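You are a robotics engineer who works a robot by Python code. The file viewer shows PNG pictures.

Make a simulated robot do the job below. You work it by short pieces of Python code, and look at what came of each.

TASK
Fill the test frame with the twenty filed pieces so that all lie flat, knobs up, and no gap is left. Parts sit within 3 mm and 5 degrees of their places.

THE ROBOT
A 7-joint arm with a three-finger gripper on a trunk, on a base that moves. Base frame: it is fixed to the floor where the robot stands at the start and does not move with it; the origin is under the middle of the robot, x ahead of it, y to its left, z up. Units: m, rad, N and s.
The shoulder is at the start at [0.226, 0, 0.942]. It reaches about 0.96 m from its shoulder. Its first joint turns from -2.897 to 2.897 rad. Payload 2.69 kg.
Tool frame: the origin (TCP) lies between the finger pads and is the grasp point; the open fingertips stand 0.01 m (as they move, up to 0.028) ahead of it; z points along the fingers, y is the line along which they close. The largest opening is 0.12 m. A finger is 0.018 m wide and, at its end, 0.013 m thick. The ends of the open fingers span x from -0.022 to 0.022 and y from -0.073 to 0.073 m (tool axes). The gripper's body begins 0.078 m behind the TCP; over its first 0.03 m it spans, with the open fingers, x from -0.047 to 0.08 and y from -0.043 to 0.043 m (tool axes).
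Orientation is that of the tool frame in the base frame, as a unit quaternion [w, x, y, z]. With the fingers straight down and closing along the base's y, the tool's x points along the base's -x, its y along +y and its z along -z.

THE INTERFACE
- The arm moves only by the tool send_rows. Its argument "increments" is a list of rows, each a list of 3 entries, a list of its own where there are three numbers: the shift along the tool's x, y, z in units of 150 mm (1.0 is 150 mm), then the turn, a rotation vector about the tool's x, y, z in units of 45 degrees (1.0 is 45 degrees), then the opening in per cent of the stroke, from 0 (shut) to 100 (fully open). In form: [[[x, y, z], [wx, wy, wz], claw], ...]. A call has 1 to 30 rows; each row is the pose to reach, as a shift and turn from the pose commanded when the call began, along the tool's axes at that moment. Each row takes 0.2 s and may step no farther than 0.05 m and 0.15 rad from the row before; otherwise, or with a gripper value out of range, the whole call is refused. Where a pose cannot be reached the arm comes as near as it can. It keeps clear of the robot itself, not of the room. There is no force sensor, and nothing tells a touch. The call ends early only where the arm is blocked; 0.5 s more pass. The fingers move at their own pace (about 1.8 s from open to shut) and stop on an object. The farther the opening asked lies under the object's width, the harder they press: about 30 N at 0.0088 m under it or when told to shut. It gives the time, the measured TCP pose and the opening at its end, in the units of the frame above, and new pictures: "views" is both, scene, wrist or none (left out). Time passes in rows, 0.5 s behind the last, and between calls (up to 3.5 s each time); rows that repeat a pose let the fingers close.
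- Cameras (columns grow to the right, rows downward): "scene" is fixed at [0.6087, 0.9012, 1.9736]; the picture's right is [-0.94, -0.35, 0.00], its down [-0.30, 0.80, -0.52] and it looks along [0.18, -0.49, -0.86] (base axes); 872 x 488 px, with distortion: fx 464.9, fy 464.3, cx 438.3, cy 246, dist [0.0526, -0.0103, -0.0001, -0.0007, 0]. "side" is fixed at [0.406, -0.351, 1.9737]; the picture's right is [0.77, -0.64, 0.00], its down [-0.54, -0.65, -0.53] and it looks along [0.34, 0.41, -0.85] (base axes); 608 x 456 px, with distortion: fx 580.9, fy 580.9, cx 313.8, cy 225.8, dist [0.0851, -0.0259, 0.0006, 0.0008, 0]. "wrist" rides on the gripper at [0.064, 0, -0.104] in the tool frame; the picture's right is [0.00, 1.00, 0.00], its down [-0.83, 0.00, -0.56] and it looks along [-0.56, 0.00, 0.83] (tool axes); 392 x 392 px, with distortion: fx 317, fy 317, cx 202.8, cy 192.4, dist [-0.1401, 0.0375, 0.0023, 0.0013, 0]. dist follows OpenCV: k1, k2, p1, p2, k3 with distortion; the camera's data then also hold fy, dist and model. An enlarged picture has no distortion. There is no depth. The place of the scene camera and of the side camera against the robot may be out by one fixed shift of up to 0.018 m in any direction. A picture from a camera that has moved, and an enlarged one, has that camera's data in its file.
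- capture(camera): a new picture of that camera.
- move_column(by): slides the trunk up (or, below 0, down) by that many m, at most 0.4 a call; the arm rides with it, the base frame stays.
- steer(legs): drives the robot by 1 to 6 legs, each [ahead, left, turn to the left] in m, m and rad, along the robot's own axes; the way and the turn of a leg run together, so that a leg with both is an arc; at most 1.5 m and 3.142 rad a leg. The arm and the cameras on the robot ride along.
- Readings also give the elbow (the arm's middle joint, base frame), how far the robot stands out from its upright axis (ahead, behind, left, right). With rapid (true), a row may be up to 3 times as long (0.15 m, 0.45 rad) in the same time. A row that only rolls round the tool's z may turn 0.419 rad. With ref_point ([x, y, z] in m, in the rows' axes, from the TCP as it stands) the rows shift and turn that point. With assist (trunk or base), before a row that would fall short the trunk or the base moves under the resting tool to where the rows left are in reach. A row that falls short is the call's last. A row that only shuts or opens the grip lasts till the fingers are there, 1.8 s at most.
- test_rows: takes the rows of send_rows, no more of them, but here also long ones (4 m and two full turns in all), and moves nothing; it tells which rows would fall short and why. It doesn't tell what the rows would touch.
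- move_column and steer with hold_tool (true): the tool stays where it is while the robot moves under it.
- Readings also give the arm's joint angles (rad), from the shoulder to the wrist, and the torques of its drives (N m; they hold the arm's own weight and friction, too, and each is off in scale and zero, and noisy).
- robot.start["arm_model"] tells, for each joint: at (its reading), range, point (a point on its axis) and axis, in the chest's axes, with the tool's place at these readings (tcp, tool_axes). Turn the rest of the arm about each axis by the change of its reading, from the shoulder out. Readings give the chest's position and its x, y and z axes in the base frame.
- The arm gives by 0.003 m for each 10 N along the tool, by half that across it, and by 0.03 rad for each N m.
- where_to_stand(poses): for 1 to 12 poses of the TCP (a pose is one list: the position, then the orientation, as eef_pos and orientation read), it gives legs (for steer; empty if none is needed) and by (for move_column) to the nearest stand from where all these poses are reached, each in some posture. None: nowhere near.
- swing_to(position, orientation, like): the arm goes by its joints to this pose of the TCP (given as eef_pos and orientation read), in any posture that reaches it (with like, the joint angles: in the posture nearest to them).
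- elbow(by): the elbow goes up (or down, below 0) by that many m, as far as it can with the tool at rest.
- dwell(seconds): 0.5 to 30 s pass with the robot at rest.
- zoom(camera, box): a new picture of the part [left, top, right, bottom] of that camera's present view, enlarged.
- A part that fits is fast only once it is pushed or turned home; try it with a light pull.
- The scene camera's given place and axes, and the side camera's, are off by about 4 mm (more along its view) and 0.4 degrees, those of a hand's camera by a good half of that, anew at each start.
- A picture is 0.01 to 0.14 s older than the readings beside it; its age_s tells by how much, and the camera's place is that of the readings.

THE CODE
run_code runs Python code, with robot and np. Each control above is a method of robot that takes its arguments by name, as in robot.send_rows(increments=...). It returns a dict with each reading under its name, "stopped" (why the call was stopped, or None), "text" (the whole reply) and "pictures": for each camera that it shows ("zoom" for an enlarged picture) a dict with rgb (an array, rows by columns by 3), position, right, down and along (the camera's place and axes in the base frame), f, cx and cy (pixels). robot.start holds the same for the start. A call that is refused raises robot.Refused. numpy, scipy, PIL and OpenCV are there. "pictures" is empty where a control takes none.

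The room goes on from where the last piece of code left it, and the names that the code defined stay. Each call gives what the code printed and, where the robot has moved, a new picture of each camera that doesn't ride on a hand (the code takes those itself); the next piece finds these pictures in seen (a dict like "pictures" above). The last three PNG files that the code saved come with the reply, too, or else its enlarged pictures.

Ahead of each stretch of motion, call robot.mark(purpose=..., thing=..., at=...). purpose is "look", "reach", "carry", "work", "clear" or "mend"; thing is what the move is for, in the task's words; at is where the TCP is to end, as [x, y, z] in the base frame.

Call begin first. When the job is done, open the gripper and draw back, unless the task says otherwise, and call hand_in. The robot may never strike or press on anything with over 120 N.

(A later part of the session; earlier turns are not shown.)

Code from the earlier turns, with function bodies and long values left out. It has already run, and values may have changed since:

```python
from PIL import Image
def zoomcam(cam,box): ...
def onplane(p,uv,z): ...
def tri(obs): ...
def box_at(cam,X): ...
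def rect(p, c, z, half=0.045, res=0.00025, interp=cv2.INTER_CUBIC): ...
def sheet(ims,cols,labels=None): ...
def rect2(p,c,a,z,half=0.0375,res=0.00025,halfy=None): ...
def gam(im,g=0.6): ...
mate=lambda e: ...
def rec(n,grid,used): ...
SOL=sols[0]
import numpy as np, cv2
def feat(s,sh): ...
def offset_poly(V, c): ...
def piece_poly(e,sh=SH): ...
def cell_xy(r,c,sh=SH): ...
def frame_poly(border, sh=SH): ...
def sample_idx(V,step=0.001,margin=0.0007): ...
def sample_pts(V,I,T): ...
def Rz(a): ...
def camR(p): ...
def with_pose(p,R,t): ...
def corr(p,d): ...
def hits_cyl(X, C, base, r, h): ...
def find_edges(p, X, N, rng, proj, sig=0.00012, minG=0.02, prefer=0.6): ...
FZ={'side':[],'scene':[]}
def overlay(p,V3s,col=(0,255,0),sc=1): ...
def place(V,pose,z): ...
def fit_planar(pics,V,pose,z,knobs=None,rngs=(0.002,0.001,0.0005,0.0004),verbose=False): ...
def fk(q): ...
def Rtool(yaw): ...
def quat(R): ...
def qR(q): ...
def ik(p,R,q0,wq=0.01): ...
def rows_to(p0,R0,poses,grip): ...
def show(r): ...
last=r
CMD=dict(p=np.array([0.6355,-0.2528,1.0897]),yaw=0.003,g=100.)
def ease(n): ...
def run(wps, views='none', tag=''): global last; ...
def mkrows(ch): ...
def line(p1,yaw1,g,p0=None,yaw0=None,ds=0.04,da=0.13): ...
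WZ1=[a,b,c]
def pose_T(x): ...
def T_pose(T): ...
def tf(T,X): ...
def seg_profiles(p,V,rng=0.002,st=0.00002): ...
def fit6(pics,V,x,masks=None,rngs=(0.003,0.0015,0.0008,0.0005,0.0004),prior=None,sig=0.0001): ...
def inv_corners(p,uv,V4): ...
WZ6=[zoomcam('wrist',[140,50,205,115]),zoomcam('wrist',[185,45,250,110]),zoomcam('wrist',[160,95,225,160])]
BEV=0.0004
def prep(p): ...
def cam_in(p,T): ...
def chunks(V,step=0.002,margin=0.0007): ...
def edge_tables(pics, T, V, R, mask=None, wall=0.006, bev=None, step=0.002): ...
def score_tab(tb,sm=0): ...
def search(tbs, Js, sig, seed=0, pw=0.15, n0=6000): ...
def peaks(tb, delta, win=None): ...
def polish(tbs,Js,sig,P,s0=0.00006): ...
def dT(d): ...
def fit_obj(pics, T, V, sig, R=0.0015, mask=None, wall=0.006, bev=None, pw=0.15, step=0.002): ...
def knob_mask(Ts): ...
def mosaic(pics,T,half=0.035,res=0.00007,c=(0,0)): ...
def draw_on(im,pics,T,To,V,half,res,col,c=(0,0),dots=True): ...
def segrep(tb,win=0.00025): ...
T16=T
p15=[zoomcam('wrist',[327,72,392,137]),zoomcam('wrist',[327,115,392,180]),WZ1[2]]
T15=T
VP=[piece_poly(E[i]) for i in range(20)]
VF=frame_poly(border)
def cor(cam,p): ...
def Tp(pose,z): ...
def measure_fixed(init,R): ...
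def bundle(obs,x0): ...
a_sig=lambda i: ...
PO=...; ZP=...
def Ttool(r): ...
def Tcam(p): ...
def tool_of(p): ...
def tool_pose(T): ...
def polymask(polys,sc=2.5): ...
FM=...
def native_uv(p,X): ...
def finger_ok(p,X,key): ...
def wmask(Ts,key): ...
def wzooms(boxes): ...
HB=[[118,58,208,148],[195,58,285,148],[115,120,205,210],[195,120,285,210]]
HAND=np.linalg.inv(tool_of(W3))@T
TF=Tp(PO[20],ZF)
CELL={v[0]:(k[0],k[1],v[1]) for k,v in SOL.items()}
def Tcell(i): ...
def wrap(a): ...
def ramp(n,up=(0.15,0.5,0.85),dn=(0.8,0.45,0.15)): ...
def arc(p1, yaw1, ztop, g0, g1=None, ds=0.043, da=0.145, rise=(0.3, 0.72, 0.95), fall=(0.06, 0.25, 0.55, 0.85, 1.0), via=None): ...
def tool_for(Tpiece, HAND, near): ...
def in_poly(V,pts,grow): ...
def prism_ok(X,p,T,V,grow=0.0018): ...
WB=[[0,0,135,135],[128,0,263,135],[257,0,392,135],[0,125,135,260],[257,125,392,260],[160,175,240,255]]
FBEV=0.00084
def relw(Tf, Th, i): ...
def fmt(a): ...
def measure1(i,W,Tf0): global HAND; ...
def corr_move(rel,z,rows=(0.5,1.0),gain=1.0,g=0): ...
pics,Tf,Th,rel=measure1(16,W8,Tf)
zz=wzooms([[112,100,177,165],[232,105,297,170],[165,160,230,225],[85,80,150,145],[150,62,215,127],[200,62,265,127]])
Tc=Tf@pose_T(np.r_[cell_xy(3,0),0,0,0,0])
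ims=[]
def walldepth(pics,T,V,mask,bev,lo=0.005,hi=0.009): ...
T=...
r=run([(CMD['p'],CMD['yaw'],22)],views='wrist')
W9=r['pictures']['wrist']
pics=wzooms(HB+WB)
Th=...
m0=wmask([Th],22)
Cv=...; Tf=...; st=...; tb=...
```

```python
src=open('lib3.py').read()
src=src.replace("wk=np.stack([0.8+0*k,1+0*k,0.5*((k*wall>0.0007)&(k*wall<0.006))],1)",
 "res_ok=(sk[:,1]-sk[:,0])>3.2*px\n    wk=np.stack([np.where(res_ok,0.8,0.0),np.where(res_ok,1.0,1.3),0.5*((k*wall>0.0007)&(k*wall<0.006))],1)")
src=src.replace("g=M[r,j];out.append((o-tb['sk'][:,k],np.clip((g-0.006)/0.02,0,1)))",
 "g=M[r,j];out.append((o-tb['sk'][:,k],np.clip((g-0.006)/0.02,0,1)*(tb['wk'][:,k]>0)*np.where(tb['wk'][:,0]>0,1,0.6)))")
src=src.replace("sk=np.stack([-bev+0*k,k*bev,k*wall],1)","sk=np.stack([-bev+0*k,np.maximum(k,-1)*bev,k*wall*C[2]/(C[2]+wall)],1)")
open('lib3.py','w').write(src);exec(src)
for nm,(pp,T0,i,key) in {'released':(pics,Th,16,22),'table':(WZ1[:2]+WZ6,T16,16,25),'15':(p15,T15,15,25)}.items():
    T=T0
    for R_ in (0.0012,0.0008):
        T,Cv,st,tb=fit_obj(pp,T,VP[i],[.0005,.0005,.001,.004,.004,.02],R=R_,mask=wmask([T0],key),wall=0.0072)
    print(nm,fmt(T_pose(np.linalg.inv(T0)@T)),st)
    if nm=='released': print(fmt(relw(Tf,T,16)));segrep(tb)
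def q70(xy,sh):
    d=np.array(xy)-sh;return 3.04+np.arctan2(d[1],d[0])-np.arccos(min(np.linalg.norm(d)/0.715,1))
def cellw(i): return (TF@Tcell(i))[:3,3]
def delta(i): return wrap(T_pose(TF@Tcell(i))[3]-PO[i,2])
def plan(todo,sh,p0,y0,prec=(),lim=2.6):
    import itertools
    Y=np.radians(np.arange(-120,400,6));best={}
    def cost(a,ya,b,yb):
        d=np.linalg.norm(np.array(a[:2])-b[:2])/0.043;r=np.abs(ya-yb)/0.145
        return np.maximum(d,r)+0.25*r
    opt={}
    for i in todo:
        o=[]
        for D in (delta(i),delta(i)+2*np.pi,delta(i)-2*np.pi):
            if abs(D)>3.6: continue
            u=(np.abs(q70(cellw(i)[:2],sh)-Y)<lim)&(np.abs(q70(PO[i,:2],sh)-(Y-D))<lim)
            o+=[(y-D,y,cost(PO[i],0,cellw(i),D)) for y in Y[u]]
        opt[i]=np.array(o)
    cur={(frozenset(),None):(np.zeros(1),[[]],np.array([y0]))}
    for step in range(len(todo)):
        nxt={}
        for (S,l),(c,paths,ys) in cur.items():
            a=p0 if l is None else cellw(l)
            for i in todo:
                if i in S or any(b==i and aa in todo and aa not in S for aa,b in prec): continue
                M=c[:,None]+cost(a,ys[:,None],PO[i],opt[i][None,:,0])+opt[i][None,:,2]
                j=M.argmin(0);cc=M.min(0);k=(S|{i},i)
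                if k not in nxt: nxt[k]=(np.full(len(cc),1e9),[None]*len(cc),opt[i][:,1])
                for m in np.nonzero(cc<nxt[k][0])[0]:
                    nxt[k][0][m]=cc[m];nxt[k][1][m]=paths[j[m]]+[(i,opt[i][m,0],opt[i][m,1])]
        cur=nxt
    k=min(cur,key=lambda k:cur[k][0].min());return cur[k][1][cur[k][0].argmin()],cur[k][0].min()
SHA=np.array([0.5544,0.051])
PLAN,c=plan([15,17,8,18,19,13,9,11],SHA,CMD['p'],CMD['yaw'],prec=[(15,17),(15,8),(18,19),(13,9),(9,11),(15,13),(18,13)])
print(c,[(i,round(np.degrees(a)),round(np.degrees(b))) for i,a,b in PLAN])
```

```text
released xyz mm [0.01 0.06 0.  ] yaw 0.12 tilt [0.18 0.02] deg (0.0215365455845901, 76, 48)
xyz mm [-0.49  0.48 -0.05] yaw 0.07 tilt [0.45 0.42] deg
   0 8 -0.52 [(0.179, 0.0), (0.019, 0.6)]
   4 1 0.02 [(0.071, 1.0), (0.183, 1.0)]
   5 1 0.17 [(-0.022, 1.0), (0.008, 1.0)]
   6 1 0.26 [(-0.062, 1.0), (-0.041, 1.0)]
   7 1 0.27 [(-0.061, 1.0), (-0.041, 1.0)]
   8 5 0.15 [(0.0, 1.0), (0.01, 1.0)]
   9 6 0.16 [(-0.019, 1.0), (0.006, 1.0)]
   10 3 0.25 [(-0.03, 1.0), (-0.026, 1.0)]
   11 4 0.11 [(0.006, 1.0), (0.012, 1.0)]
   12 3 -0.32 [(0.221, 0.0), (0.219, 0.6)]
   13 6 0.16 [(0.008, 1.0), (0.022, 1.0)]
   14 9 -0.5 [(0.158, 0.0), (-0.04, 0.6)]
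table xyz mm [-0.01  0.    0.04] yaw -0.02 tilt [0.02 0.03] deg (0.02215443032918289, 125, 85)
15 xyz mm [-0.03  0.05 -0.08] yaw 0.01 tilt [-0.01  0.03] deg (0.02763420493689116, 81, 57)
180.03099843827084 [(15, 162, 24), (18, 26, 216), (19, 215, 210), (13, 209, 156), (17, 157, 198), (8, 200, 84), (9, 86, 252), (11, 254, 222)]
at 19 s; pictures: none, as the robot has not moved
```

```python
lib4=r'''
def T2(T):
    a=T_pose(T);return pose_T([a[0],a[1],0,a[3],0,0])
def gp_k(A,B):
    dx=A[:,None,:2]-B[None,:,:2];d2=(dx**2).sum(2);same=A[:,None,3]==B[None,:,3]
    a=A[:,:2]-[0.95,0.2];b=B[:,:2]-[0.95,0.2];lin=a@b.T
    return 0.002**2+0.004**2*lin+0.0005**2*np.exp(-d2/2/0.2**2)+same*(0.003**2*(A[:,None,3]>0)+0.0005**2+0.004**2*lin+0.0004**2*np.exp(-d2/2/0.15**2))
def predict(m,yaw):
    A=np.array([o[0] for o in OBS]);Y=np.array([o[1] for o in OBS]);B=np.array([[m[0],m[1],yaw,STAND]])
    isf=lambda P:((np.abs(P[:,0]-1.089)<0.1)&(np.abs(P[:,1]-0.166)<0.12))*1.
    def kc(P,Q):
        da=P[:,None,2]-Q[None,:,2]
        return 2*(gp_k(P,Q)+0.0003**2*isf(P)[:,None]*isf(Q)[None])+2*0.0015**2*np.exp(1j*da)+2*0.0003**2*np.exp(-da**2/2)
    exy=(kc(B,A)@np.linalg.solve(kc(A,A)+2*0.0005**2*np.eye(len(A)),Y[:,0]+1j*Y[:,1]))[0]
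    kz=lambda P,Q:gp_k(P,Q)+0.0005**2*isf(P)[:,None]*isf(Q)[None]
    ez=(kz(B,A)@np.linalg.solve(kz(A,A)+0.0004**2*np.eye(len(A)),Y[:,2]))[0]
    u=(A[:,3]==STAND)&(isf(A)==isf(B)[0]);u=u if u.any() else (A[:,3]==STAND) if (A[:,3]==STAND).any() else A[:,3]>=0
    return np.array([exy.real,exy.imag,ez]),Y[u,3].mean()
def add_obs(W,Tobj,Tmap):
    U=np.linalg.inv(tool_of(W))@Tobj;Tc=np.eye(4);Tc[:3,:3]=Rtool(CMD['yaw']);Tc[:3,3]=CMD['p']
    a=T_pose(Tc@U);b=T_pose(Tmap);e=np.r_[a[:3]-b[:3],wrap(a[3]-b[3])]
    pe=predict(b,CMD['yaw']);print('  map error',(e[:3]*1e3).round(2),round(np.degrees(e[3]),2),'expected',(pe[0]*1e3).round(2),round(np.degrees(pe[1]),2))
    OBS.append(([b[0],b[1],CMD['yaw'],STAND],e))
def Tmap(i): return Tp(PO[i],ZP)
def expect(W,Tm):
    # where a mapped thing should appear in this picture's frame
    e,ey=predict(Tm[:3,3],CMD['yaw']);a=T_pose(Tm);a[:3]+=e;a[3]+=ey
    Tc=np.eye(4);Tc[:3,:3]=Rtool(CMD['yaw']);Tc[:3,3]=CMD['p']
    return tool_of(W)@np.linalg.inv(Tc)@pose_T(a)
def wpic(r=None):
    return (r or robot.capture(camera='wrist'))['pictures']['wrist']
def fit_piece(pics,T,i,key,sig,Rs,others=()):
    for R_ in Rs:
        T,Cv,st,tb=fit_obj(pics,T,VP[i],sig,R=R_,mask=wmask([T]+list(others),key),wall=0.0072)
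    return T,Cv,st
def fit_world(pics,Tf,key,held=None,Rs=(0.003,0.0012),sig=(.0015,.0015,.0008,.003,.003,.004),ps=0.00025,update=True,loose=()):
    # frame and seated pieces together; Tf: frame pose in the pictures' frame
    ref=held[1][:3,3] if held else pics[0]['position']*[1,1,0]+[0,0,Tf[2,3]]
    def tabs(Tf,R_,PL):
        Ts=[Tf@T for T in PL.values()]+([held[1]] if held else []);m0=wmask(Ts,key)
        def m(X,N,p):
            ok=m0(X,N,p)&(np.linalg.norm(X[:,:2]-ref[:2],axis=1)<0.14)
            if held and ok.any(): ok[ok]=prism_ok(X[ok],p,held[1],VP[held[0]])
            return ok
        out={}
        for j,T,V,bv,wl in [(-1,Tf,VF,FBEV,0.0)]+[(j,Tf@T,VP[j],BEV,0.0) for j,T in PL.items()]:
            if j>=0 and np.linalg.norm(T[:2,3]-ref[:2])>0.16: continue
            tb=edge_tables(pics,T,V,R_,m,wl,bv)
            if len(tb['X'])>=4: out[j]=tb
        return out
    def rigidJ(tb,T0):
        M=np.linalg.inv(T0)@tb['T'];X=tf(M,tb['X']);A=tb['J'][:,:3]@M[:3,:3].T
        return np.c_[A,np.cross(X,A)]
    PL=dict(PLACED)
    for R_ in Rs:
        T0=Tf.copy();T0[:3,3]=tf(Tf,tf(np.linalg.inv(Tf),ref)*[1,1,0])
        tb=tabs(Tf,R_,PL);tbs=list(tb.values());Js=[rigidJ(t,T0) for t in tbs]
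        P,v=search(tbs,Js,sig,n0=4000)
        Tf=T0@dT(P)@np.linalg.inv(T0)@Tf
    info={}
    for rep in range(2):
        T0=Tf.copy();T0[:3,3]=tf(Tf,tf(np.linalg.inv(Tf),ref)*[1,1,0])
        tb=tabs(Tf,0.0012 if loose else 0.0008,PL);keys=list(tb);pk=[j for j in keys if j>=0];n=6+3*len(pk);Js=[];P=np.zeros(n);sg=list(sig)
        for j in keys:
            J=np.zeros((len(tb[j]['X']),n));J[:,:6]=rigidJ(tb[j],T0)
            if j>=0:
                a=6+3*pk.index(j);J[:,a:a+3]=tb[j]['J'][:,[0,1,5]];s_=ps*(2.5 if j in loose else 1)
                P[a:a+3]=search([tb[j]],[J[:,a:a+3]],[s_,s_,s_/0.03],pw=0.25,n0=1000)[0]
            Js.append(J)
        for j in pk: s_=ps*(2.5 if j in loose else 1);sg+=[s_,s_,s_/0.03]
        P,Cv,st=polish([tb[j] for j in keys],Js,sg,P)
        Tf=T0@dT(P[:6])@np.linalg.inv(T0)@Tf
        for j in pk:
            a=6+3*pk.index(j);PL[j]=PL[j]@dT(np.array([P[a],P[a+1],0,0,0,P[a+2]]));info[j]=(len(tb[j]['X']),np.sqrt(np.diag(Cv)[a:a+2]).max())
    if update:
        for j in info:
            if info[j][1]<0.00016: PLACED[j]=PL[j]
    print('  world',st,'sd mm',(np.sqrt(np.diag(Cv)[:3])*1e3).round(2),'frame pts',len(tb[-1]['X']) if -1 in tb else 0,{j:(info[j][0],offs(j,PL[j])) for j in info})
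    return Tf
def offs(j,T=None):
    a=relw(np.eye(4),PLACED[j] if T is None else T,j);return [round(float(a[0])*1e3,2),round(float(a[1])*1e3,2),round(float(np.degrees(a[3])),1)]
def view(pics,Tf,i,Th=None,half=0.075,res=0.00015,name='a.png'):
    r,c,k=CELL[i];Tc=Tf@pose_T(np.r_[cell_xy(r,c),0,0,0,0])
    cc=(Tc[:3,:3].T@(pics[0]['position']-Tc[:3,3]))[:2]*0.2
    im=gam(mosaic(pics,Tc,half,res,cc),0.65)
    draw_on(im,pics,Tc,Tf@dT(np.array([0,0,BEV-FBEV,0,0,0])),VF,half,res,(255,0,0),cc)
    for j,T in PLACED.items(): draw_on(im,pics,Tc,Tf@T,VP[j],half,res,(0,200,255),cc)
    if Th is not None: draw_on(im,pics,Tc,Th,VP[i],half,res,(0,255,0),cc)
    Image.fromarray(im).save(name)
def aim(i):
    r,c,k=CELL[i];o=[]
    for dr,dc in ((1,0),(-1,0),(0,1),(0,-1)):
        if (r+dr,c+dc) not in SOL: o.append(np.zeros(2))
        elif SOL[r+dr,c+dc][0] in PLACED: j=SOL[r+dr,c+dc][0];o.append(relw(np.eye(4),PLACED[j],j)[:2])
    if not o: return np.zeros(2)
    o=np.array(o);return 0.6*(o.max(0)+o.min(0))/2
UG=np.array([-0.0008,0.0003,0.0293])
NAME={}
def pname(i):
    r,c,k=CELL[i];return 'filed piece for row %d, column %d of the test frame'%(r+1,c+1)
def checked(w):
    t=robot.test_rows(increments=mkrows(w[:30]))['text']
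    if 'every row' not in t: raise RuntimeError(t)
    return w
def go_pick(i,yaw,close=True,via=None,ztop=0.958):
    global HAND,W,pics
    e,ey=predict(PO[i],yaw);p1=Tmap(i)[:3,3]+e-Rtool(yaw)@UG
    w=arc(p1,yaw,ztop,GO,via=via,rise=(0.35,0.8,1.0),fall=(0.05,0.2,0.5,0.85,1.0))
    checked(w)
    robot.mark(purpose='reach',thing=pname(i),at=p1.round(4).tolist())
    r=run(w,views='wrist',tag='reach%d'%i);W=wpic(r);show(r)
    pics=wzooms(OB);T,Cv,st=fit_piece(pics,expect(W,Tmap(i)),i,GO,[.002,.002,.001,.004,.004,.015],(0.004,0.0015,0.0008))
    add_obs(W,T,Tmap(i));U=np.linalg.inv(tool_of(W))@T;print('  knob off middle',((U[:3,3]-UG)*1e3).round(2),st)
    HAND=U
    d=U[:3,3]-UG
    return abs(d[0])<0.0025 and abs(d[1])<0.003 and abs(d[2])<0.002 and st[0]<0.05 and st[1]>30
def grip(i):
    global HAND,W,pics
    r=run([(CMD['p'],CMD['yaw'],0)],views='wrist',tag='close%d'%i);W=wpic(r)
    U=HAND.copy();U[:2,3]=UG[:2];pics=wzooms(HB)
    T,Cv,st=fit_piece(pics,tool_of(W)@U,i,0,[.0006,.0006,.0003,.004,.004,.03],(0.003,0.0012,0.0008))
    H=np.linalg.inv(tool_of(W))@T;print('  grip',r['grip_width'],'in hand',(H[:3,3]*1e3).round(2),'turned',fmt(T_pose(np.linalg.inv(HAND)@H)),st)
    HAND=H
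    return 0.010<r['grip_width']<0.0135 and st[0]<0.05 and st[1]>30
def measure(i,big=False,log=False):
    global HAND,pics,Tf,Th,rel
    pics=wzooms(HB+WB);T0=tool_of(W)@HAND
    Th,Cv,st=fit_piece(pics,T0,i,0,[.0003,.0003,.00008,.003,.003,.015],(0.0012,0.0008),[])
    print('  hand change',fmt(T_pose(np.linalg.inv(T0)@Th)),st);HAND=np.linalg.inv(tool_of(W))@Th
    Tf=fit_world(pics,TFpred(i) if big else Tf_next,0,(i,Th),Rs=(0.004,0.0015) if big else (0.002,0.001))
    if log: add_obs(W,Tf@Tcell(i),TF@Tcell(i))
    rel=relw(Tf,Th,i);print('  rel',fmt(rel),'aim',(aim(i)*1e3).round(2),'torques',last['joint torques'])
    REL.append((i,dict(CMD),rel.copy(),last['joint angles'],last['eef_pos'],last['joint torques']))
    return rel
def TFpred(i): return expect(W,TF@Tcell(i))@np.linalg.inv(Tcell(i))
def go_hover(i,near,h=0.011,via=None):
    global W
    Tt=TF@Tcell(i);_,y=tool_for(Tt,HAND,near);e,ey=predict(Tt[:3,3],y)
    a=T_pose(Tt);a[:3]+=e;a[:2]+=aim(i);a[3]+=ey;p1,y1=tool_for(pose_T(a),HAND,near)
    w=checked(arc(p1+[0,0,h],y1,0.968,0,via=via,fall=(0.04,0.2,0.5,0.85,1.0)))
    robot.mark(purpose='carry',thing=pname(i),at=p1.round(4).tolist())
    r=run(w,views='wrist',tag='hover%d'%i);W=wpic(r);show(r)
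    return measure(i,big=True,log=True)
def step(i,z,rows,gain=1.0,log=False,extra=(0,0)):
    global W,Tf_next
    rel0=rel.copy();Tcf=np.linalg.inv(tool_of(W))@Tf
    p0=CMD['p'].copy();y0=CMD['yaw'];d=np.r_[Rz(0.005)[:2,:2]@((aim(i)-rel[:2])*gain+extra),z-rel[2]];y1=y0-rel[3]
    r=run([(p0+d*[1,1,a],y1,0) for a in rows],views='wrist',tag='step%d'%i);W=wpic(r)
    A=np.eye(4);A[:3,:3]=Rtool(y0);A[:3,3]=p0;B=np.eye(4);B[:3,:3]=Rtool(y1);B[:3,3]=p0+d
    Tf_next=tool_of(W)@np.linalg.inv(B)@A@Tcf
    measure(i,log=log);print('  asked',(d*1e3).round(2),'got',((rel-rel0)[:3]*1e3).round(2))
    return rel
def release(i):
    global W,pics,Tf,Th
    Tcf=np.linalg.inv(tool_of(W))@Tf
    robot.mark(purpose='clear',thing=pname(i),at=(CMD['p']+[0,0,0.03]).round(4).tolist())
    r=run([(CMD['p'],CMD['yaw'],GO)],views='wrist',tag='open%d'%i);W=wpic(r)
    PLACED[i]=T2(np.linalg.inv(Tf)@Th);pics=wzooms(HB+WB)
    Tf=fit_world(pics,tool_of(W)@Tcf,GO,None,Rs=(0.002,0.001),loose=(i,))
    T,Cv,st=fit_piece(pics,Tf@PLACED[i],i,GO,[.0003,.0003,.0006,.01,.01,.01],(0.0008,))
    print('  free',fmt(relw(Tf,T,i)),st)
'''
open('lib4.py','w').write(lib4);exec(lib4)
GO=22;OB=[[118,58,208,148],[195,58,285,148],[155,130,245,220]]
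STAND=0;REL=[]
OBS=[([0.960,-0.192,0.0,0],np.array([0.0004,0.0004,-0.0004,-0.003])),([1.016,0.261,2.397,0],np.array([-0.001,0.0023,0.0003,-0.004])),([1.016,0.261,2.38,0],np.array([-0.0019,0.003,0.0008,-0.005]))]
PLACED={16:T2(np.linalg.inv(Tf)@Th)}
Tf=fit_world(pics,Tf,22,None);view(pics,Tf,16)
ok=go_pick(15,np.radians(162));print(ok)
Image.fromarray(gam(W['rgb'],0.7)).resize((784,784),Image.BICUBIC).save('w.png')
```

```text
world (0.023609258417019666, 232, 132) sd mm [0.08 0.08 0.11] frame pts 84 {16: (48, [-0.49, 0.54, -0.1])}
{'time_s': 22.2, 'eef_pos': [0.9722, -0.0675, 0.9164], 'orientation': [-0.001, 0.988, -0.156, 0.0], 'grip_width': 0.0266, 'joint angles': [-0.761, 1.876, 1.443, 1.99, 1.241, 1.56, -0.93], 'elbow': [0.8248, 0.2629, 1.1443], 'robot x, y, heading': [0.3311, 0.0525, 0.001], 'chest position': [0.4542, 0.0509, 1.031], 'stands out': [0.73, 0.306, 0.306, 0.306], 'stopped': None}
  map error [-3.52  2.33  0.23] 0.05 expected [-1.45  1.63 -0.16] -0.17
  knob off middle [-2.19 -0.02 -0.39] (0.015582355612737273, 59, 40)
True
at 22 s; pictures: scene, side, a.png, w.png
```

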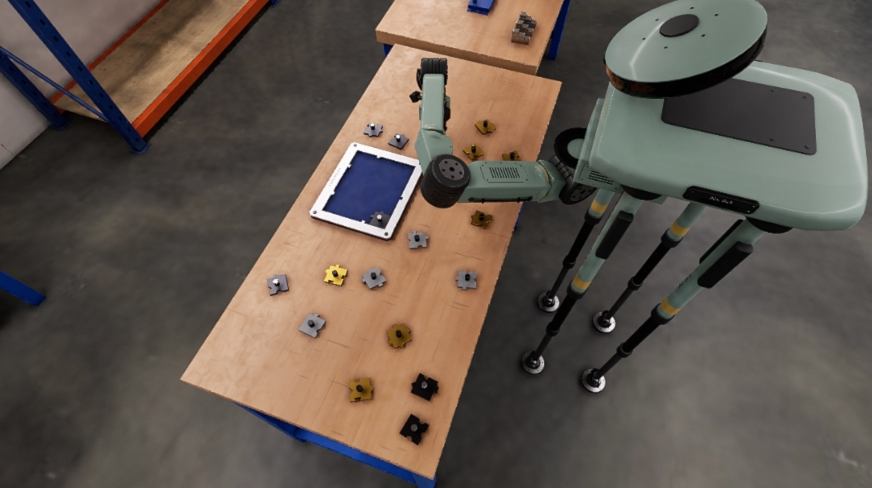

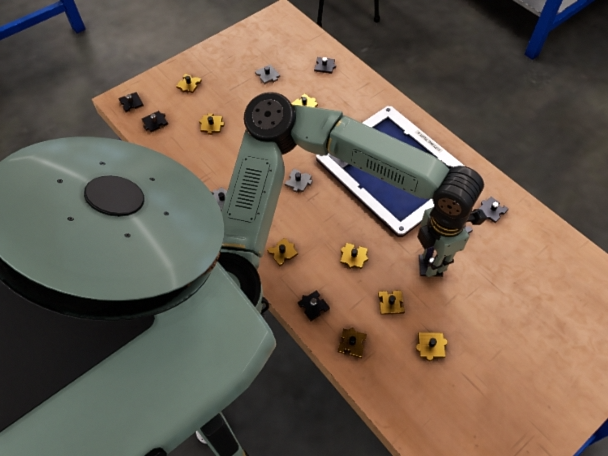

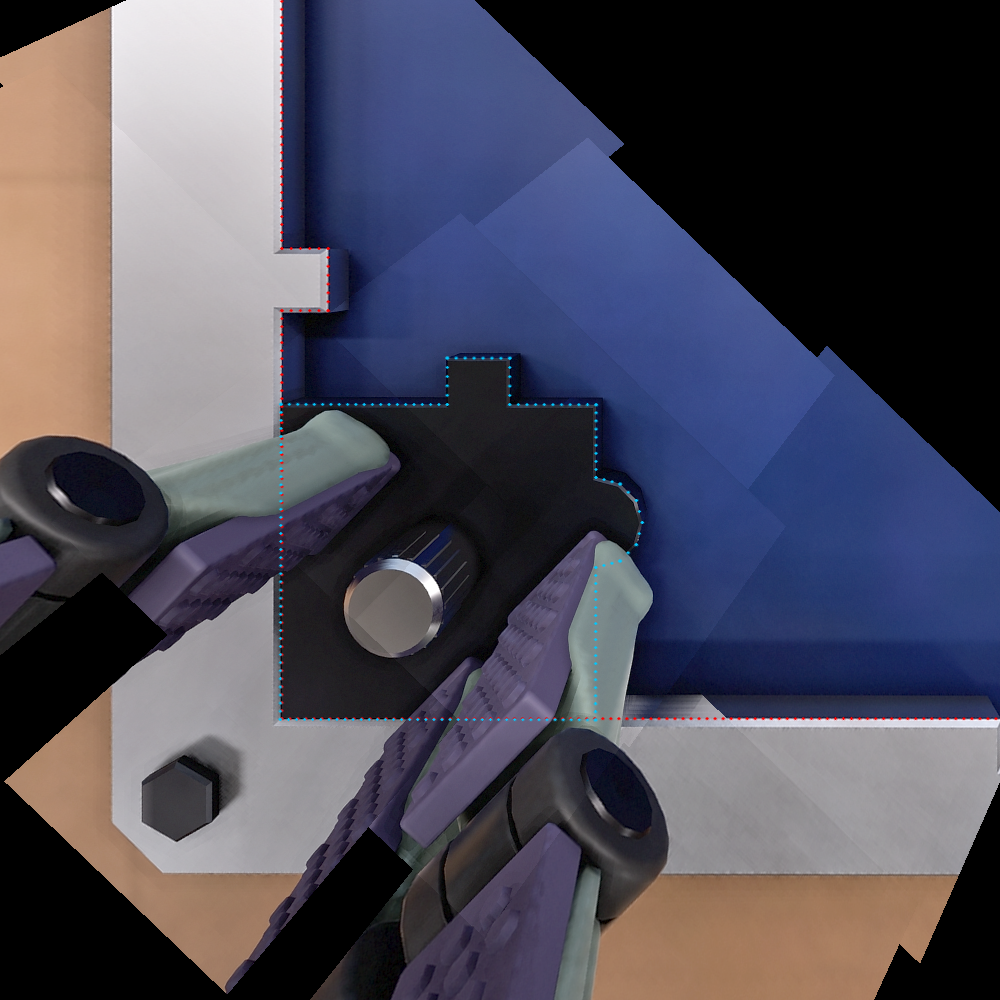

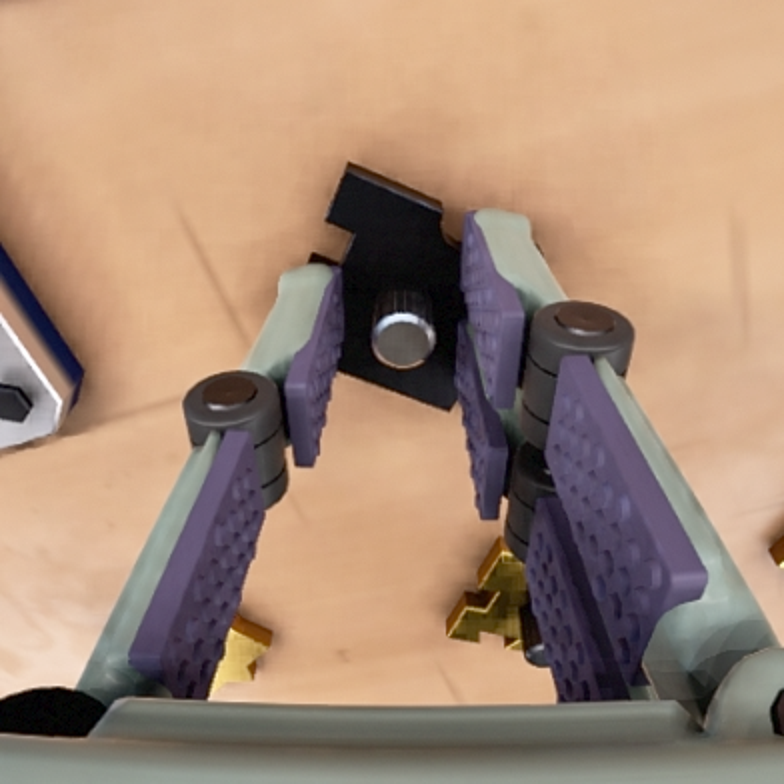

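```python
def grip(i):
    global HAND,W,pics
    d=HAND[:3,3]-UG;w=[];U=HAND.copy()
    if np.abs(d[:2]).max()>0.0012:
        p=CMD['p']+Rtool(CMD['yaw'])@(d*[1,1,0]);w=[(p,CMD['yaw'],GO),(p,CMD['yaw'],0)]
    else: w=[(CMD['p'],CMD['yaw'],0)]
    r=run(w,views='wrist',tag='close%d'%i);W=wpic(r)
    U[:2,3]=UG[:2];pics=wzooms(HB)
    T,Cv,st=fit_piece(pics,tool_of(W)@U,i,0,[.0006,.0006,.0003,.004,.004,.03],(0.003,0.0012,0.0008))
    H=np.linalg.inv(tool_of(W))@T;print('  grip',r['grip_width'],'in hand',(H[:3,3]*1e3).round(2),'turned',fmt(T_pose(np.linalg.inv(HAND)@H)),st,(np.sqrt(np.diag(Cv))*1e3).round(2))
    HAND=H
    return 0.010<r['grip_width']<0.0135 and st[0]<0.05 and st[1]>30
def hview(i,name='b.png'):
    T=tool_of(W)@HAND;im=gam(mosaic(pics,T,0.035,0.0001),0.6);draw_on(im,pics,T,T,VP[i],0.035,0.0001,(0,255,0));Image.fromarray(im).save(name)
ok=grip(15);hview(15);print(ok)
if ok:
    go_hover(15,np.radians(24));view(pics,Tf,15,Th)
```

```text
grip 0.0121 in hand [-0.21  0.08 28.79] turned xyz mm [2.46 1.3  0.12] yaw 0.37 tilt [0.07 0.09] deg (0.013826388957619486, 93, 57) [0.08 0.02 0.2  3.4  3.37 1.27]
True
{'time_s': 28.2, 'eef_pos': [1.1601, 0.2644, 0.9349], 'orientation': [-0.003, -0.204, 0.979, 0.001], 'grip_width': 0.0121, 'joint angles': [-0.867, 1.74, 1.435, 1.051, 1.489, 1.777, 2.531], 'elbow': [0.8079, 0.3019, 1.0943], 'robot x, y, heading': [0.3311, 0.0525, 0.001], 'chest position': [0.4554, 0.0503, 1.0311], 'stands out': [0.882, 0.306, 0.312, 0.306], 'stopped': None}
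  hand change xyz mm [ 0.03  0.04 -0.01] yaw 0.19 tilt [0.02 0.08] deg (0.025889552731234715, 97, 57)
  world (0.021440158966508385, 111, 61) sd mm [0.16 0.07 0.23] frame pts 61 {}
  map error [2.77 0.8  0.3 ] -0.21 expected [1.81 1.02 0.59] -0.26
  rel xyz mm [-0.96  0.15 11.29] yaw 0.14 tilt [ 0.09 -0.08] deg aim [0. 0.] torques [-0.51, 17.4, -9.45, -0.62, 0.09, 0.03, -0.1]
at 28 s; pictures: scene, side, b.png, a.png
```

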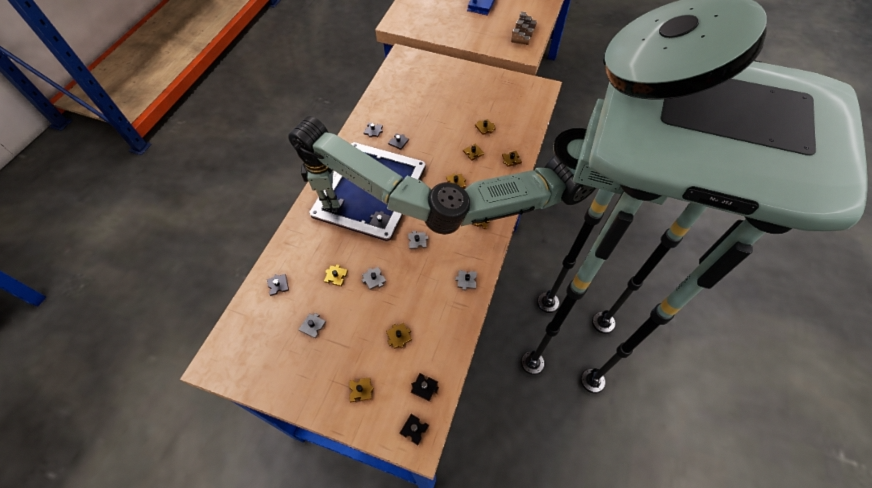

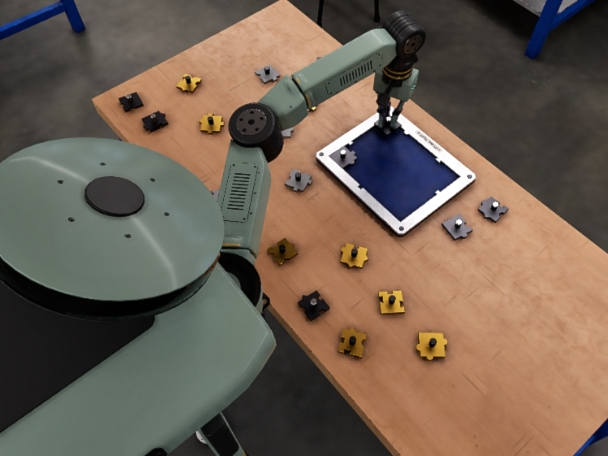

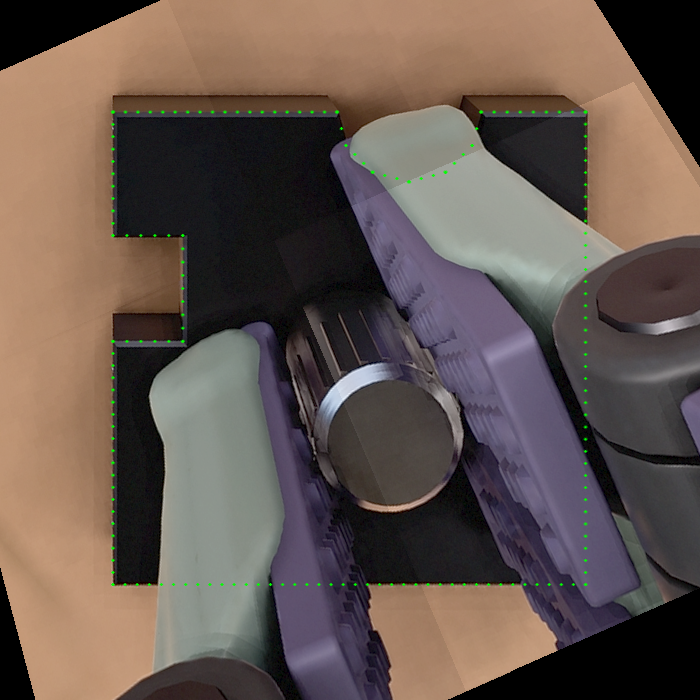

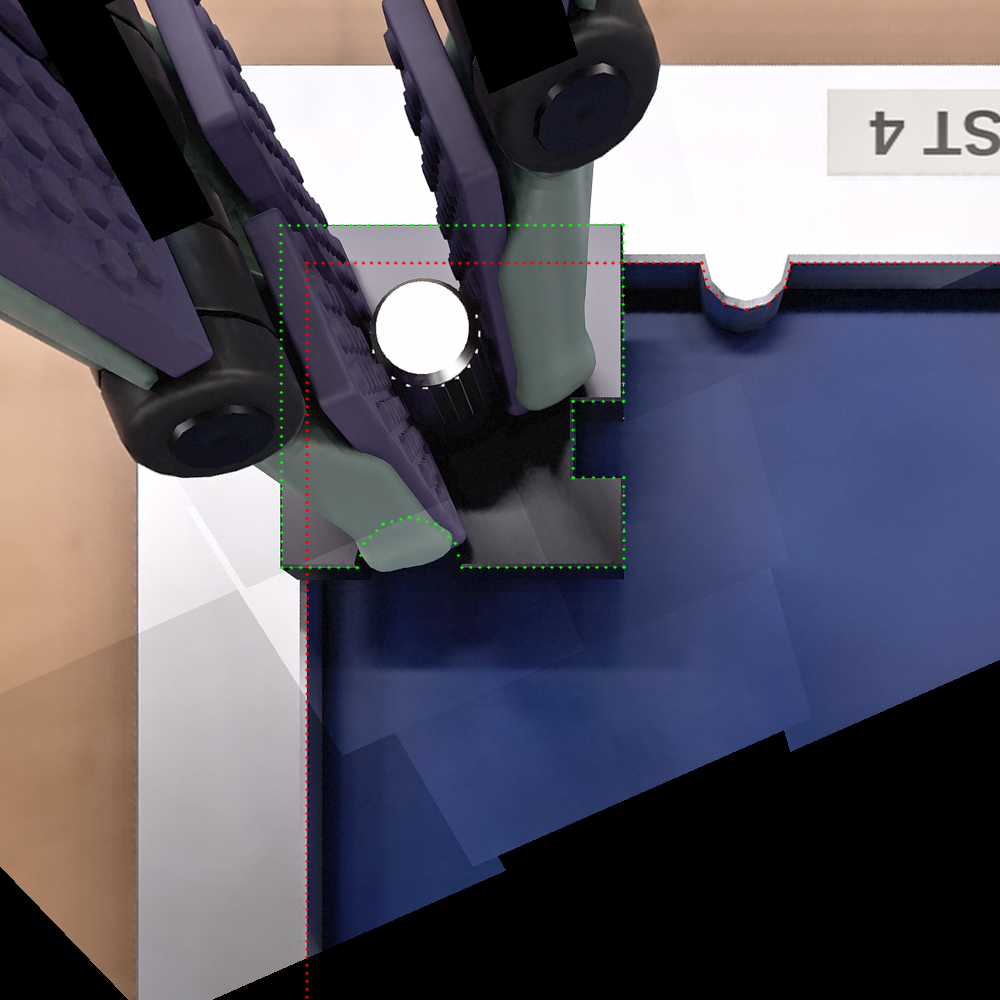

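```python
step(15,0.002,(0.15,0.5,0.85,1.0),log=True);view(pics,Tf,15,Th)
```

```text
hand change xyz mm [-0.02 -0.01  0.02] yaw -0.16 tilt [0.01 0.09] deg (0.02541787485554999, 97, 57)
  world (0.0204477191667522, 110, 58) sd mm [0.15 0.07 0.22] frame pts 58 {}
  map error [ 2.34  1.15 -0.26] -0.4 expected [2.64 0.82 0.34] -0.24
  rel xyz mm [ 0.44 -0.31  2.56] yaw 0.03 tilt [ 0.16 -0.04] deg aim [0. 0.] torques [-0.02, 17.08, -8.81, -1.36, 0.08, 0.0, -0.01]
  asked [ 0.96 -0.15 -9.29] got [ 1.4  -0.46 -8.73]
at 29 s; pictures: scene, side, a.png
```

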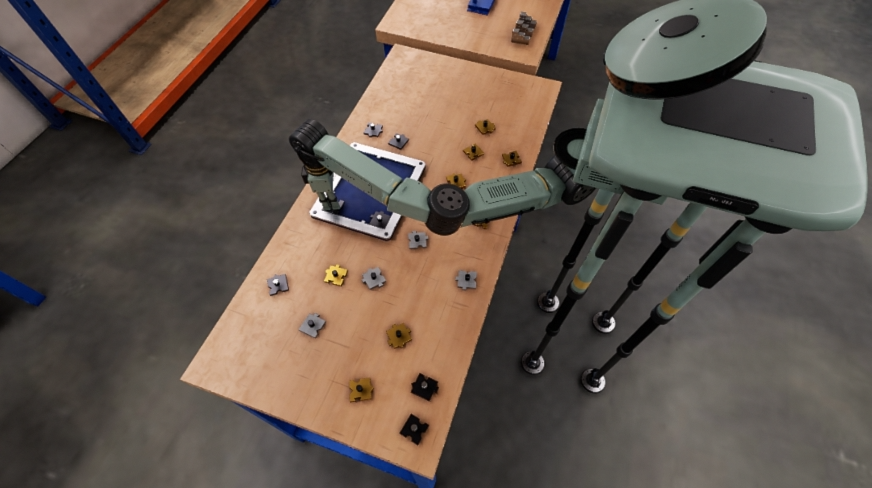

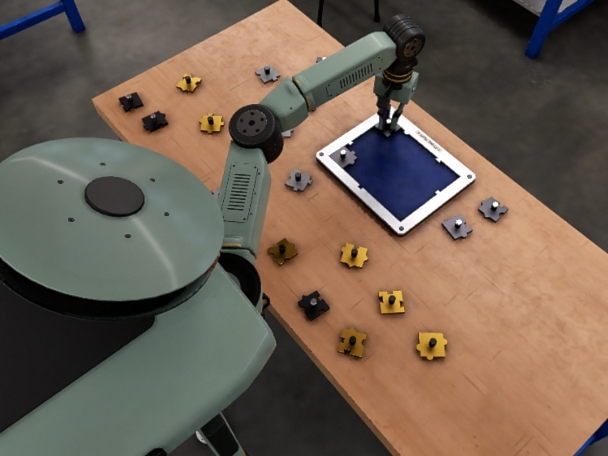

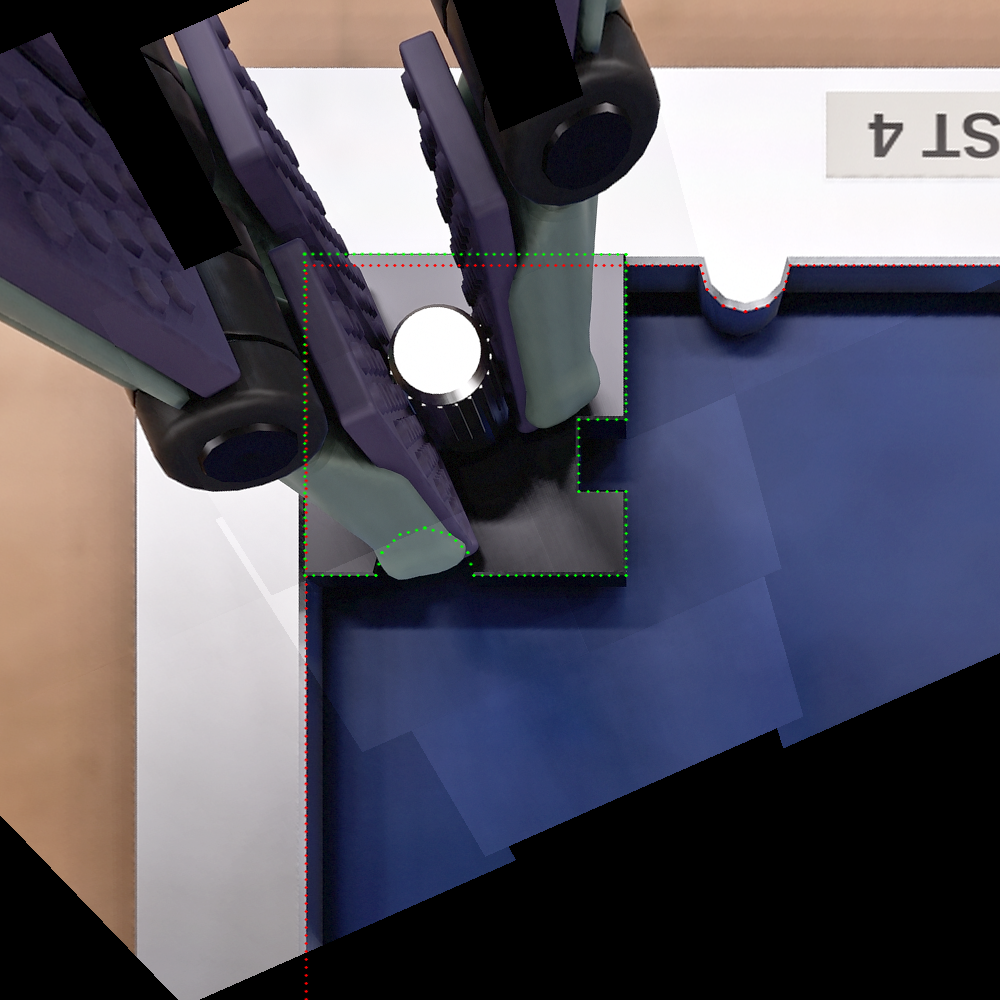

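```python
step(15,0.0,(0.25,1.0))
if abs(rel[2])<0.0012 and np.abs(rel[:2]).max()<0.0005:
    release(15);view(pics,Tf,15)
else: view(pics,Tf,15,Th)
```

```text
hand change xyz mm [ 0.01 -0.   -0.01] yaw -0.01 tilt [ 0.03 -0.09] deg (0.02178338222936496, 98, 57)
  world (0.01946879022183023, 110, 58) sd mm [0.16 0.07 0.22] frame pts 58 {}
  rel xyz mm [ 0.42 -0.3   0.27] yaw 0.06 tilt [0.19 0.15] deg aim [0. 0.] torques [-0.5, 17.02, -8.95, -0.84, 0.07, -0.1, -0.09]
  asked [-0.44  0.31 -2.56] got [-0.02  0.01 -2.3 ]
  world (0.019874343755547273, 191, 112) sd mm [0.09 0.1  0.21] frame pts 68 {15: (44, [0.49, -0.33, 0.0])}
  free xyz mm [ 0.48 -0.32  0.01] yaw 0.06 tilt [ 0.1  -0.01] deg (0.017335795785634354, 68, 44)
at 31 s; pictures: scene, side, a.png
```

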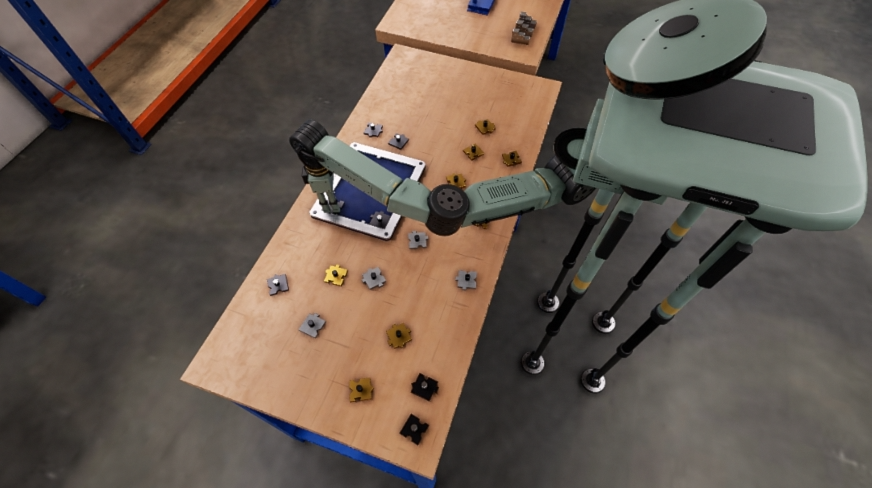

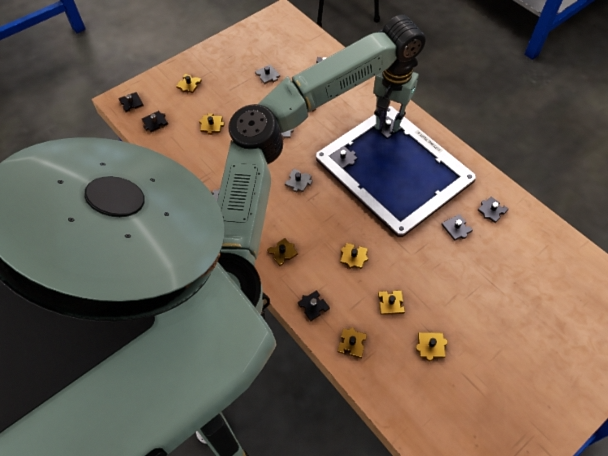

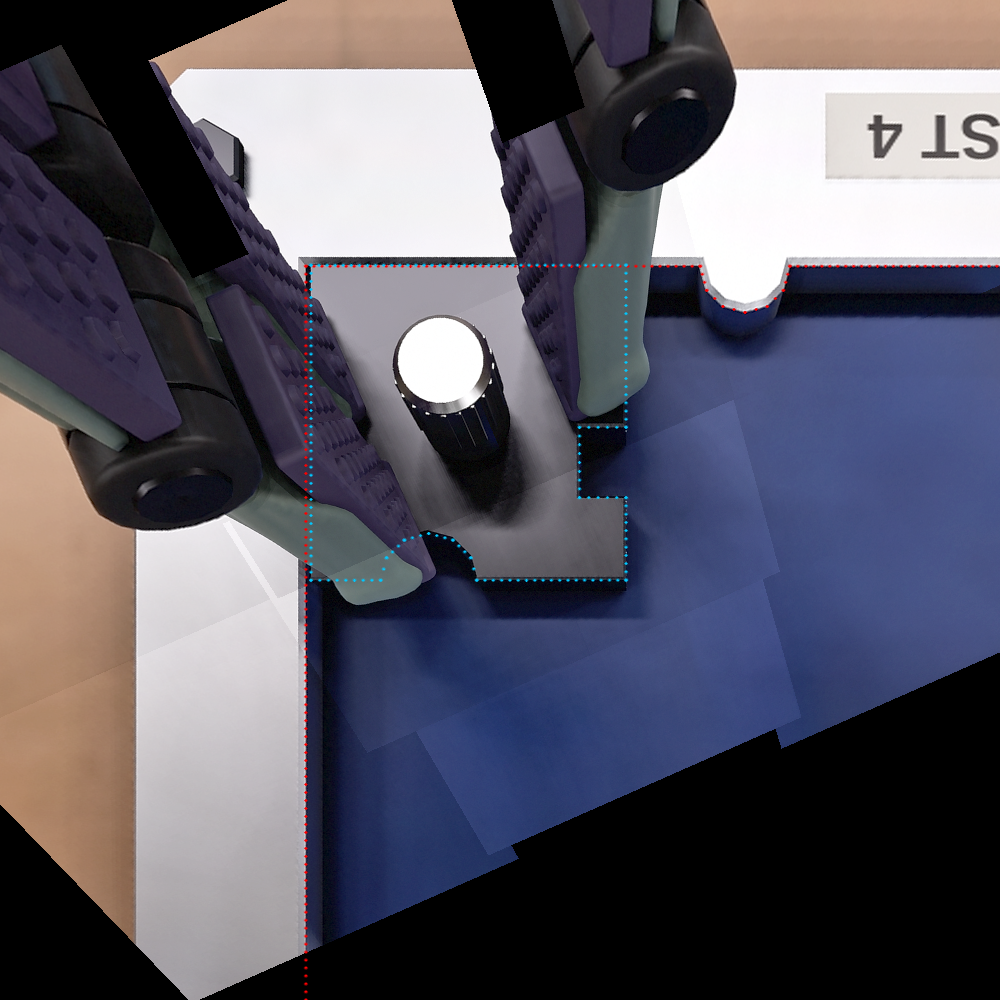

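```python
def fetch(i,yp,yq,via1=None,via2=None):
    if not go_pick(i,np.radians(yp),via=via1):
        print('CHECK REACH');hview(i);return False
    if not grip(i):
        print('CHECK GRIP');hview(i);return False
    hview(i);go_hover(i,np.radians(yq),via=via2);view(pics,Tf,i,Th);return True
fetch(18,26,216)
```

```text
{'time_s': 34.1, 'eef_pos': [1.0859, -0.0371, 0.9181], 'orientation': [-0.003, -0.227, 0.974, 0.0], 'grip_width': 0.0268, 'joint angles': [-0.653, 1.792, 1.48, 1.597, 1.34, 1.655, 1.721], 'elbow': [0.8528, 0.2381, 1.1169], 'robot x, y, heading': [0.3311, 0.0525, 0.001], 'chest position': [0.4545, 0.0519, 1.0326], 'stands out': [0.809, 0.306, 0.306, 0.306], 'stopped': None}
  map error [ 0.75  1.87 -0.48] -0.46 expected [ 1.18  1.37 -0.12] -0.06
  knob off middle [0.17 0.64 0.36] (0.013833742524130853, 69, 44)
  grip 0.0123 in hand [-0.62  0.24 29.92] turned xyz mm [ 0.41 -0.57 -0.25] yaw 0.12 tilt [0.1  0.23] deg (0.014537123484826522, 88, 53) [0.05 0.03 0.16 3.23 2.94 1.27]
{'time_s': 42.0, 'eef_pos': [1.1587, 0.0728, 0.9373], 'orientation': [-0.001, 0.949, 0.315, 0.0], 'grip_width': 0.0119, 'joint angles': [-0.684, 1.927, 1.672, 1.276, 1.201, 1.583, -1.213], 'elbow': [0.8374, 0.2398, 1.1535], 'robot x, y, heading': [0.3311, 0.0525, 0.001], 'chest position': [0.4547, 0.0519, 1.033], 'stands out': [0.907, 0.306, 0.306, 0.306], 'stopped': None}
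  hand change xyz mm [0.25 0.32 0.02] yaw -3.32 tilt [ 0.02 -0.01] deg (0.013706620060100774, 79, 52)
  world (0.013898834569128674, 84, 46) sd mm [0.06 0.06 0.23] frame pts 46 {}
  map error [-2.97 -0.29 -1.35] -0.43 expected [-2.79  0.17 -0.39] -0.28
  rel xyz mm [-0.07  0.25 11.98] yaw -3.17 tilt [-0.5 -0.2] deg aim [0. 0.] torques [-0.98, 15.75, -9.6, -2.59, 0.07, 0.0, -0.13]
at 42 s; pictures: scene, side, b.png, a.png
```

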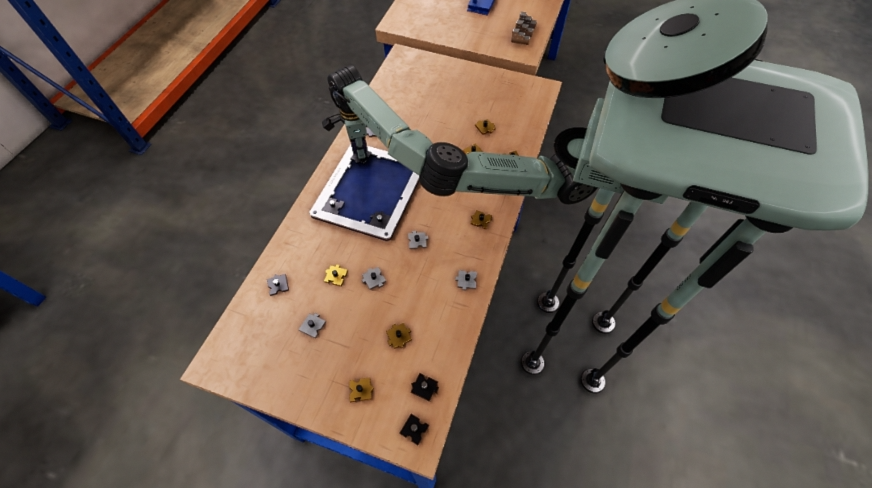

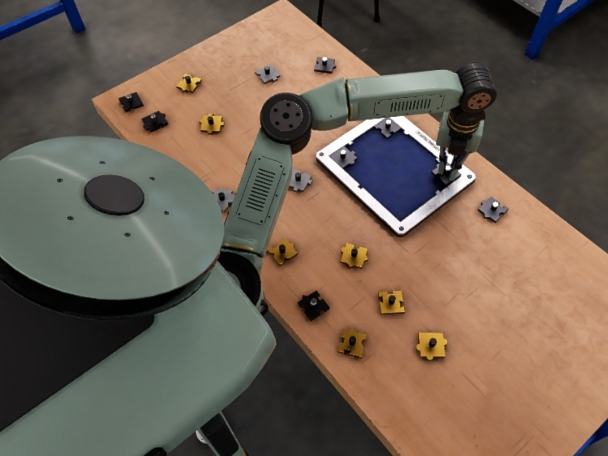

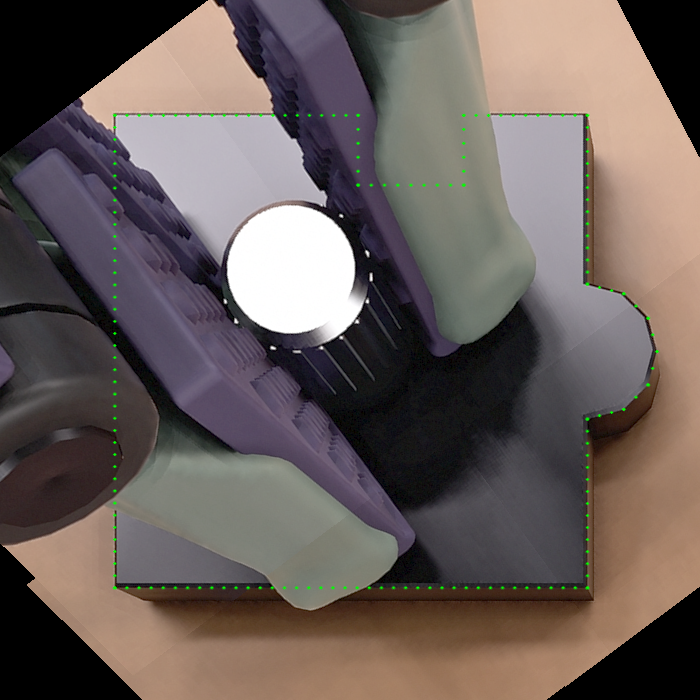

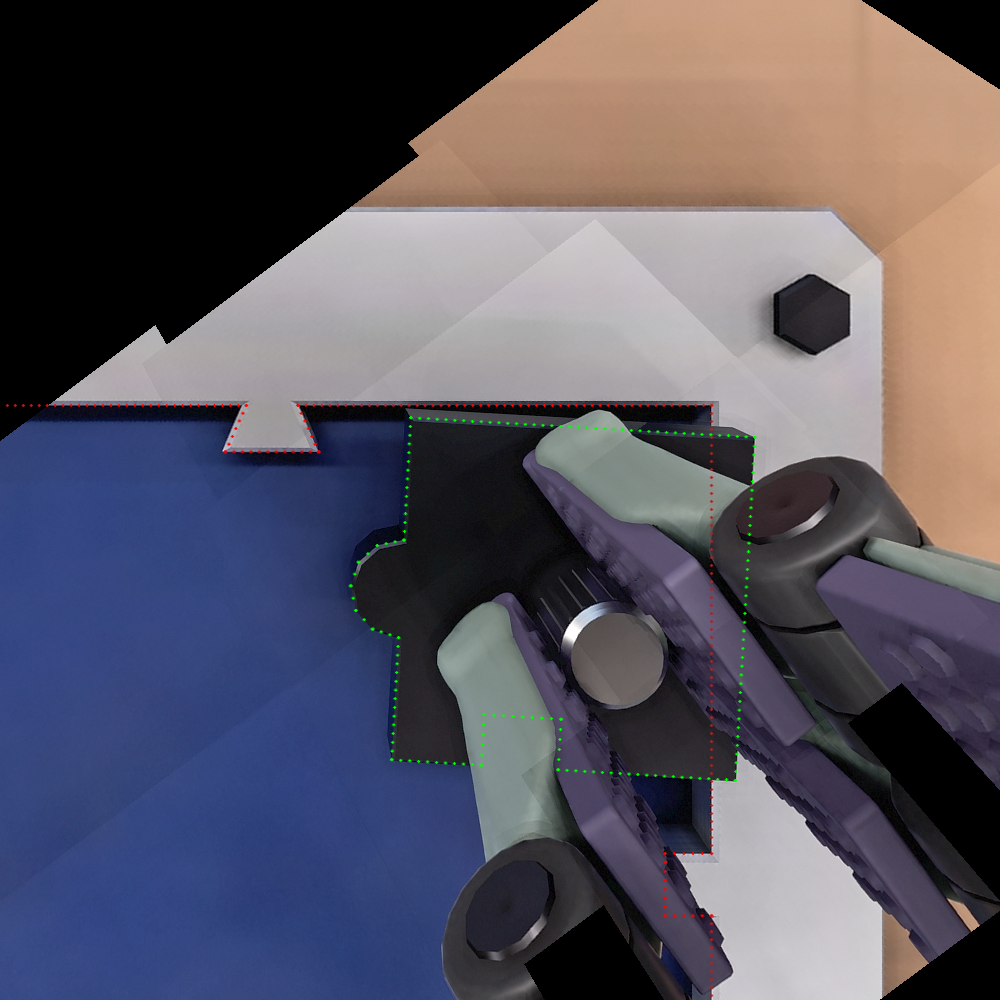

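```python
print(HAND[:3,3]*1e3);UG[:2]=[-0.0003,0.0002]
src=open('lib4.py').read()
src=src.replace("Th,Cv,st=fit_piece(pics,T0,i,0,[.0003,.0003,.00008,.003,.003,.015],(0.0012,0.0008),[])",
 "Th,Cv,st=fit_piece(pics,T0,i,0,[.0004,.0004,.00008,.003,.003,.04 if big else .015],(0.003,0.0012,0.0008) if big else (0.0012,0.0008),[])")
a=src.index('def grip(i):');b=src.index('def measure(');src=src[:a]+src[b:]
src=src.replace("UG=np.array([-0.0008,0.0003,0.0293])","UG=np.array([-0.0003,0.0002,0.0293])")
open('lib4.py','w').write(src);exec(src)
step(18,0.0013,(0.1,0.3,0.7,1.0),log=True);view(pics,Tf,18,Th)
```

```text
[-1.01348106  0.34239703 29.9012413 ]
  hand change xyz mm [ 0.    0.01 -0.03] yaw -0.01 tilt [-0.02  0.11] deg (0.014783075735068903, 81, 52)
  world (0.012323845973612926, 75, 41) sd mm [0.07 0.08 0.22] frame pts 41 {}
  map error [-2.63 -0.63 -0.98] -0.28 expected [-2.88 -0.32 -1.01] -0.31
  rel xyz mm [-0.29  0.2   0.9 ] yaw -0.15 tilt [-0.49 -0.39] deg aim [0. 0.] torques [0.27, 14.15, -8.22, -2.99, 0.11, 0.02, 0.0]
  asked [  0.07  -0.24 -10.68] got [ -0.22  -0.05 -11.08]
at 44 s; pictures: scene, side, a.png
```

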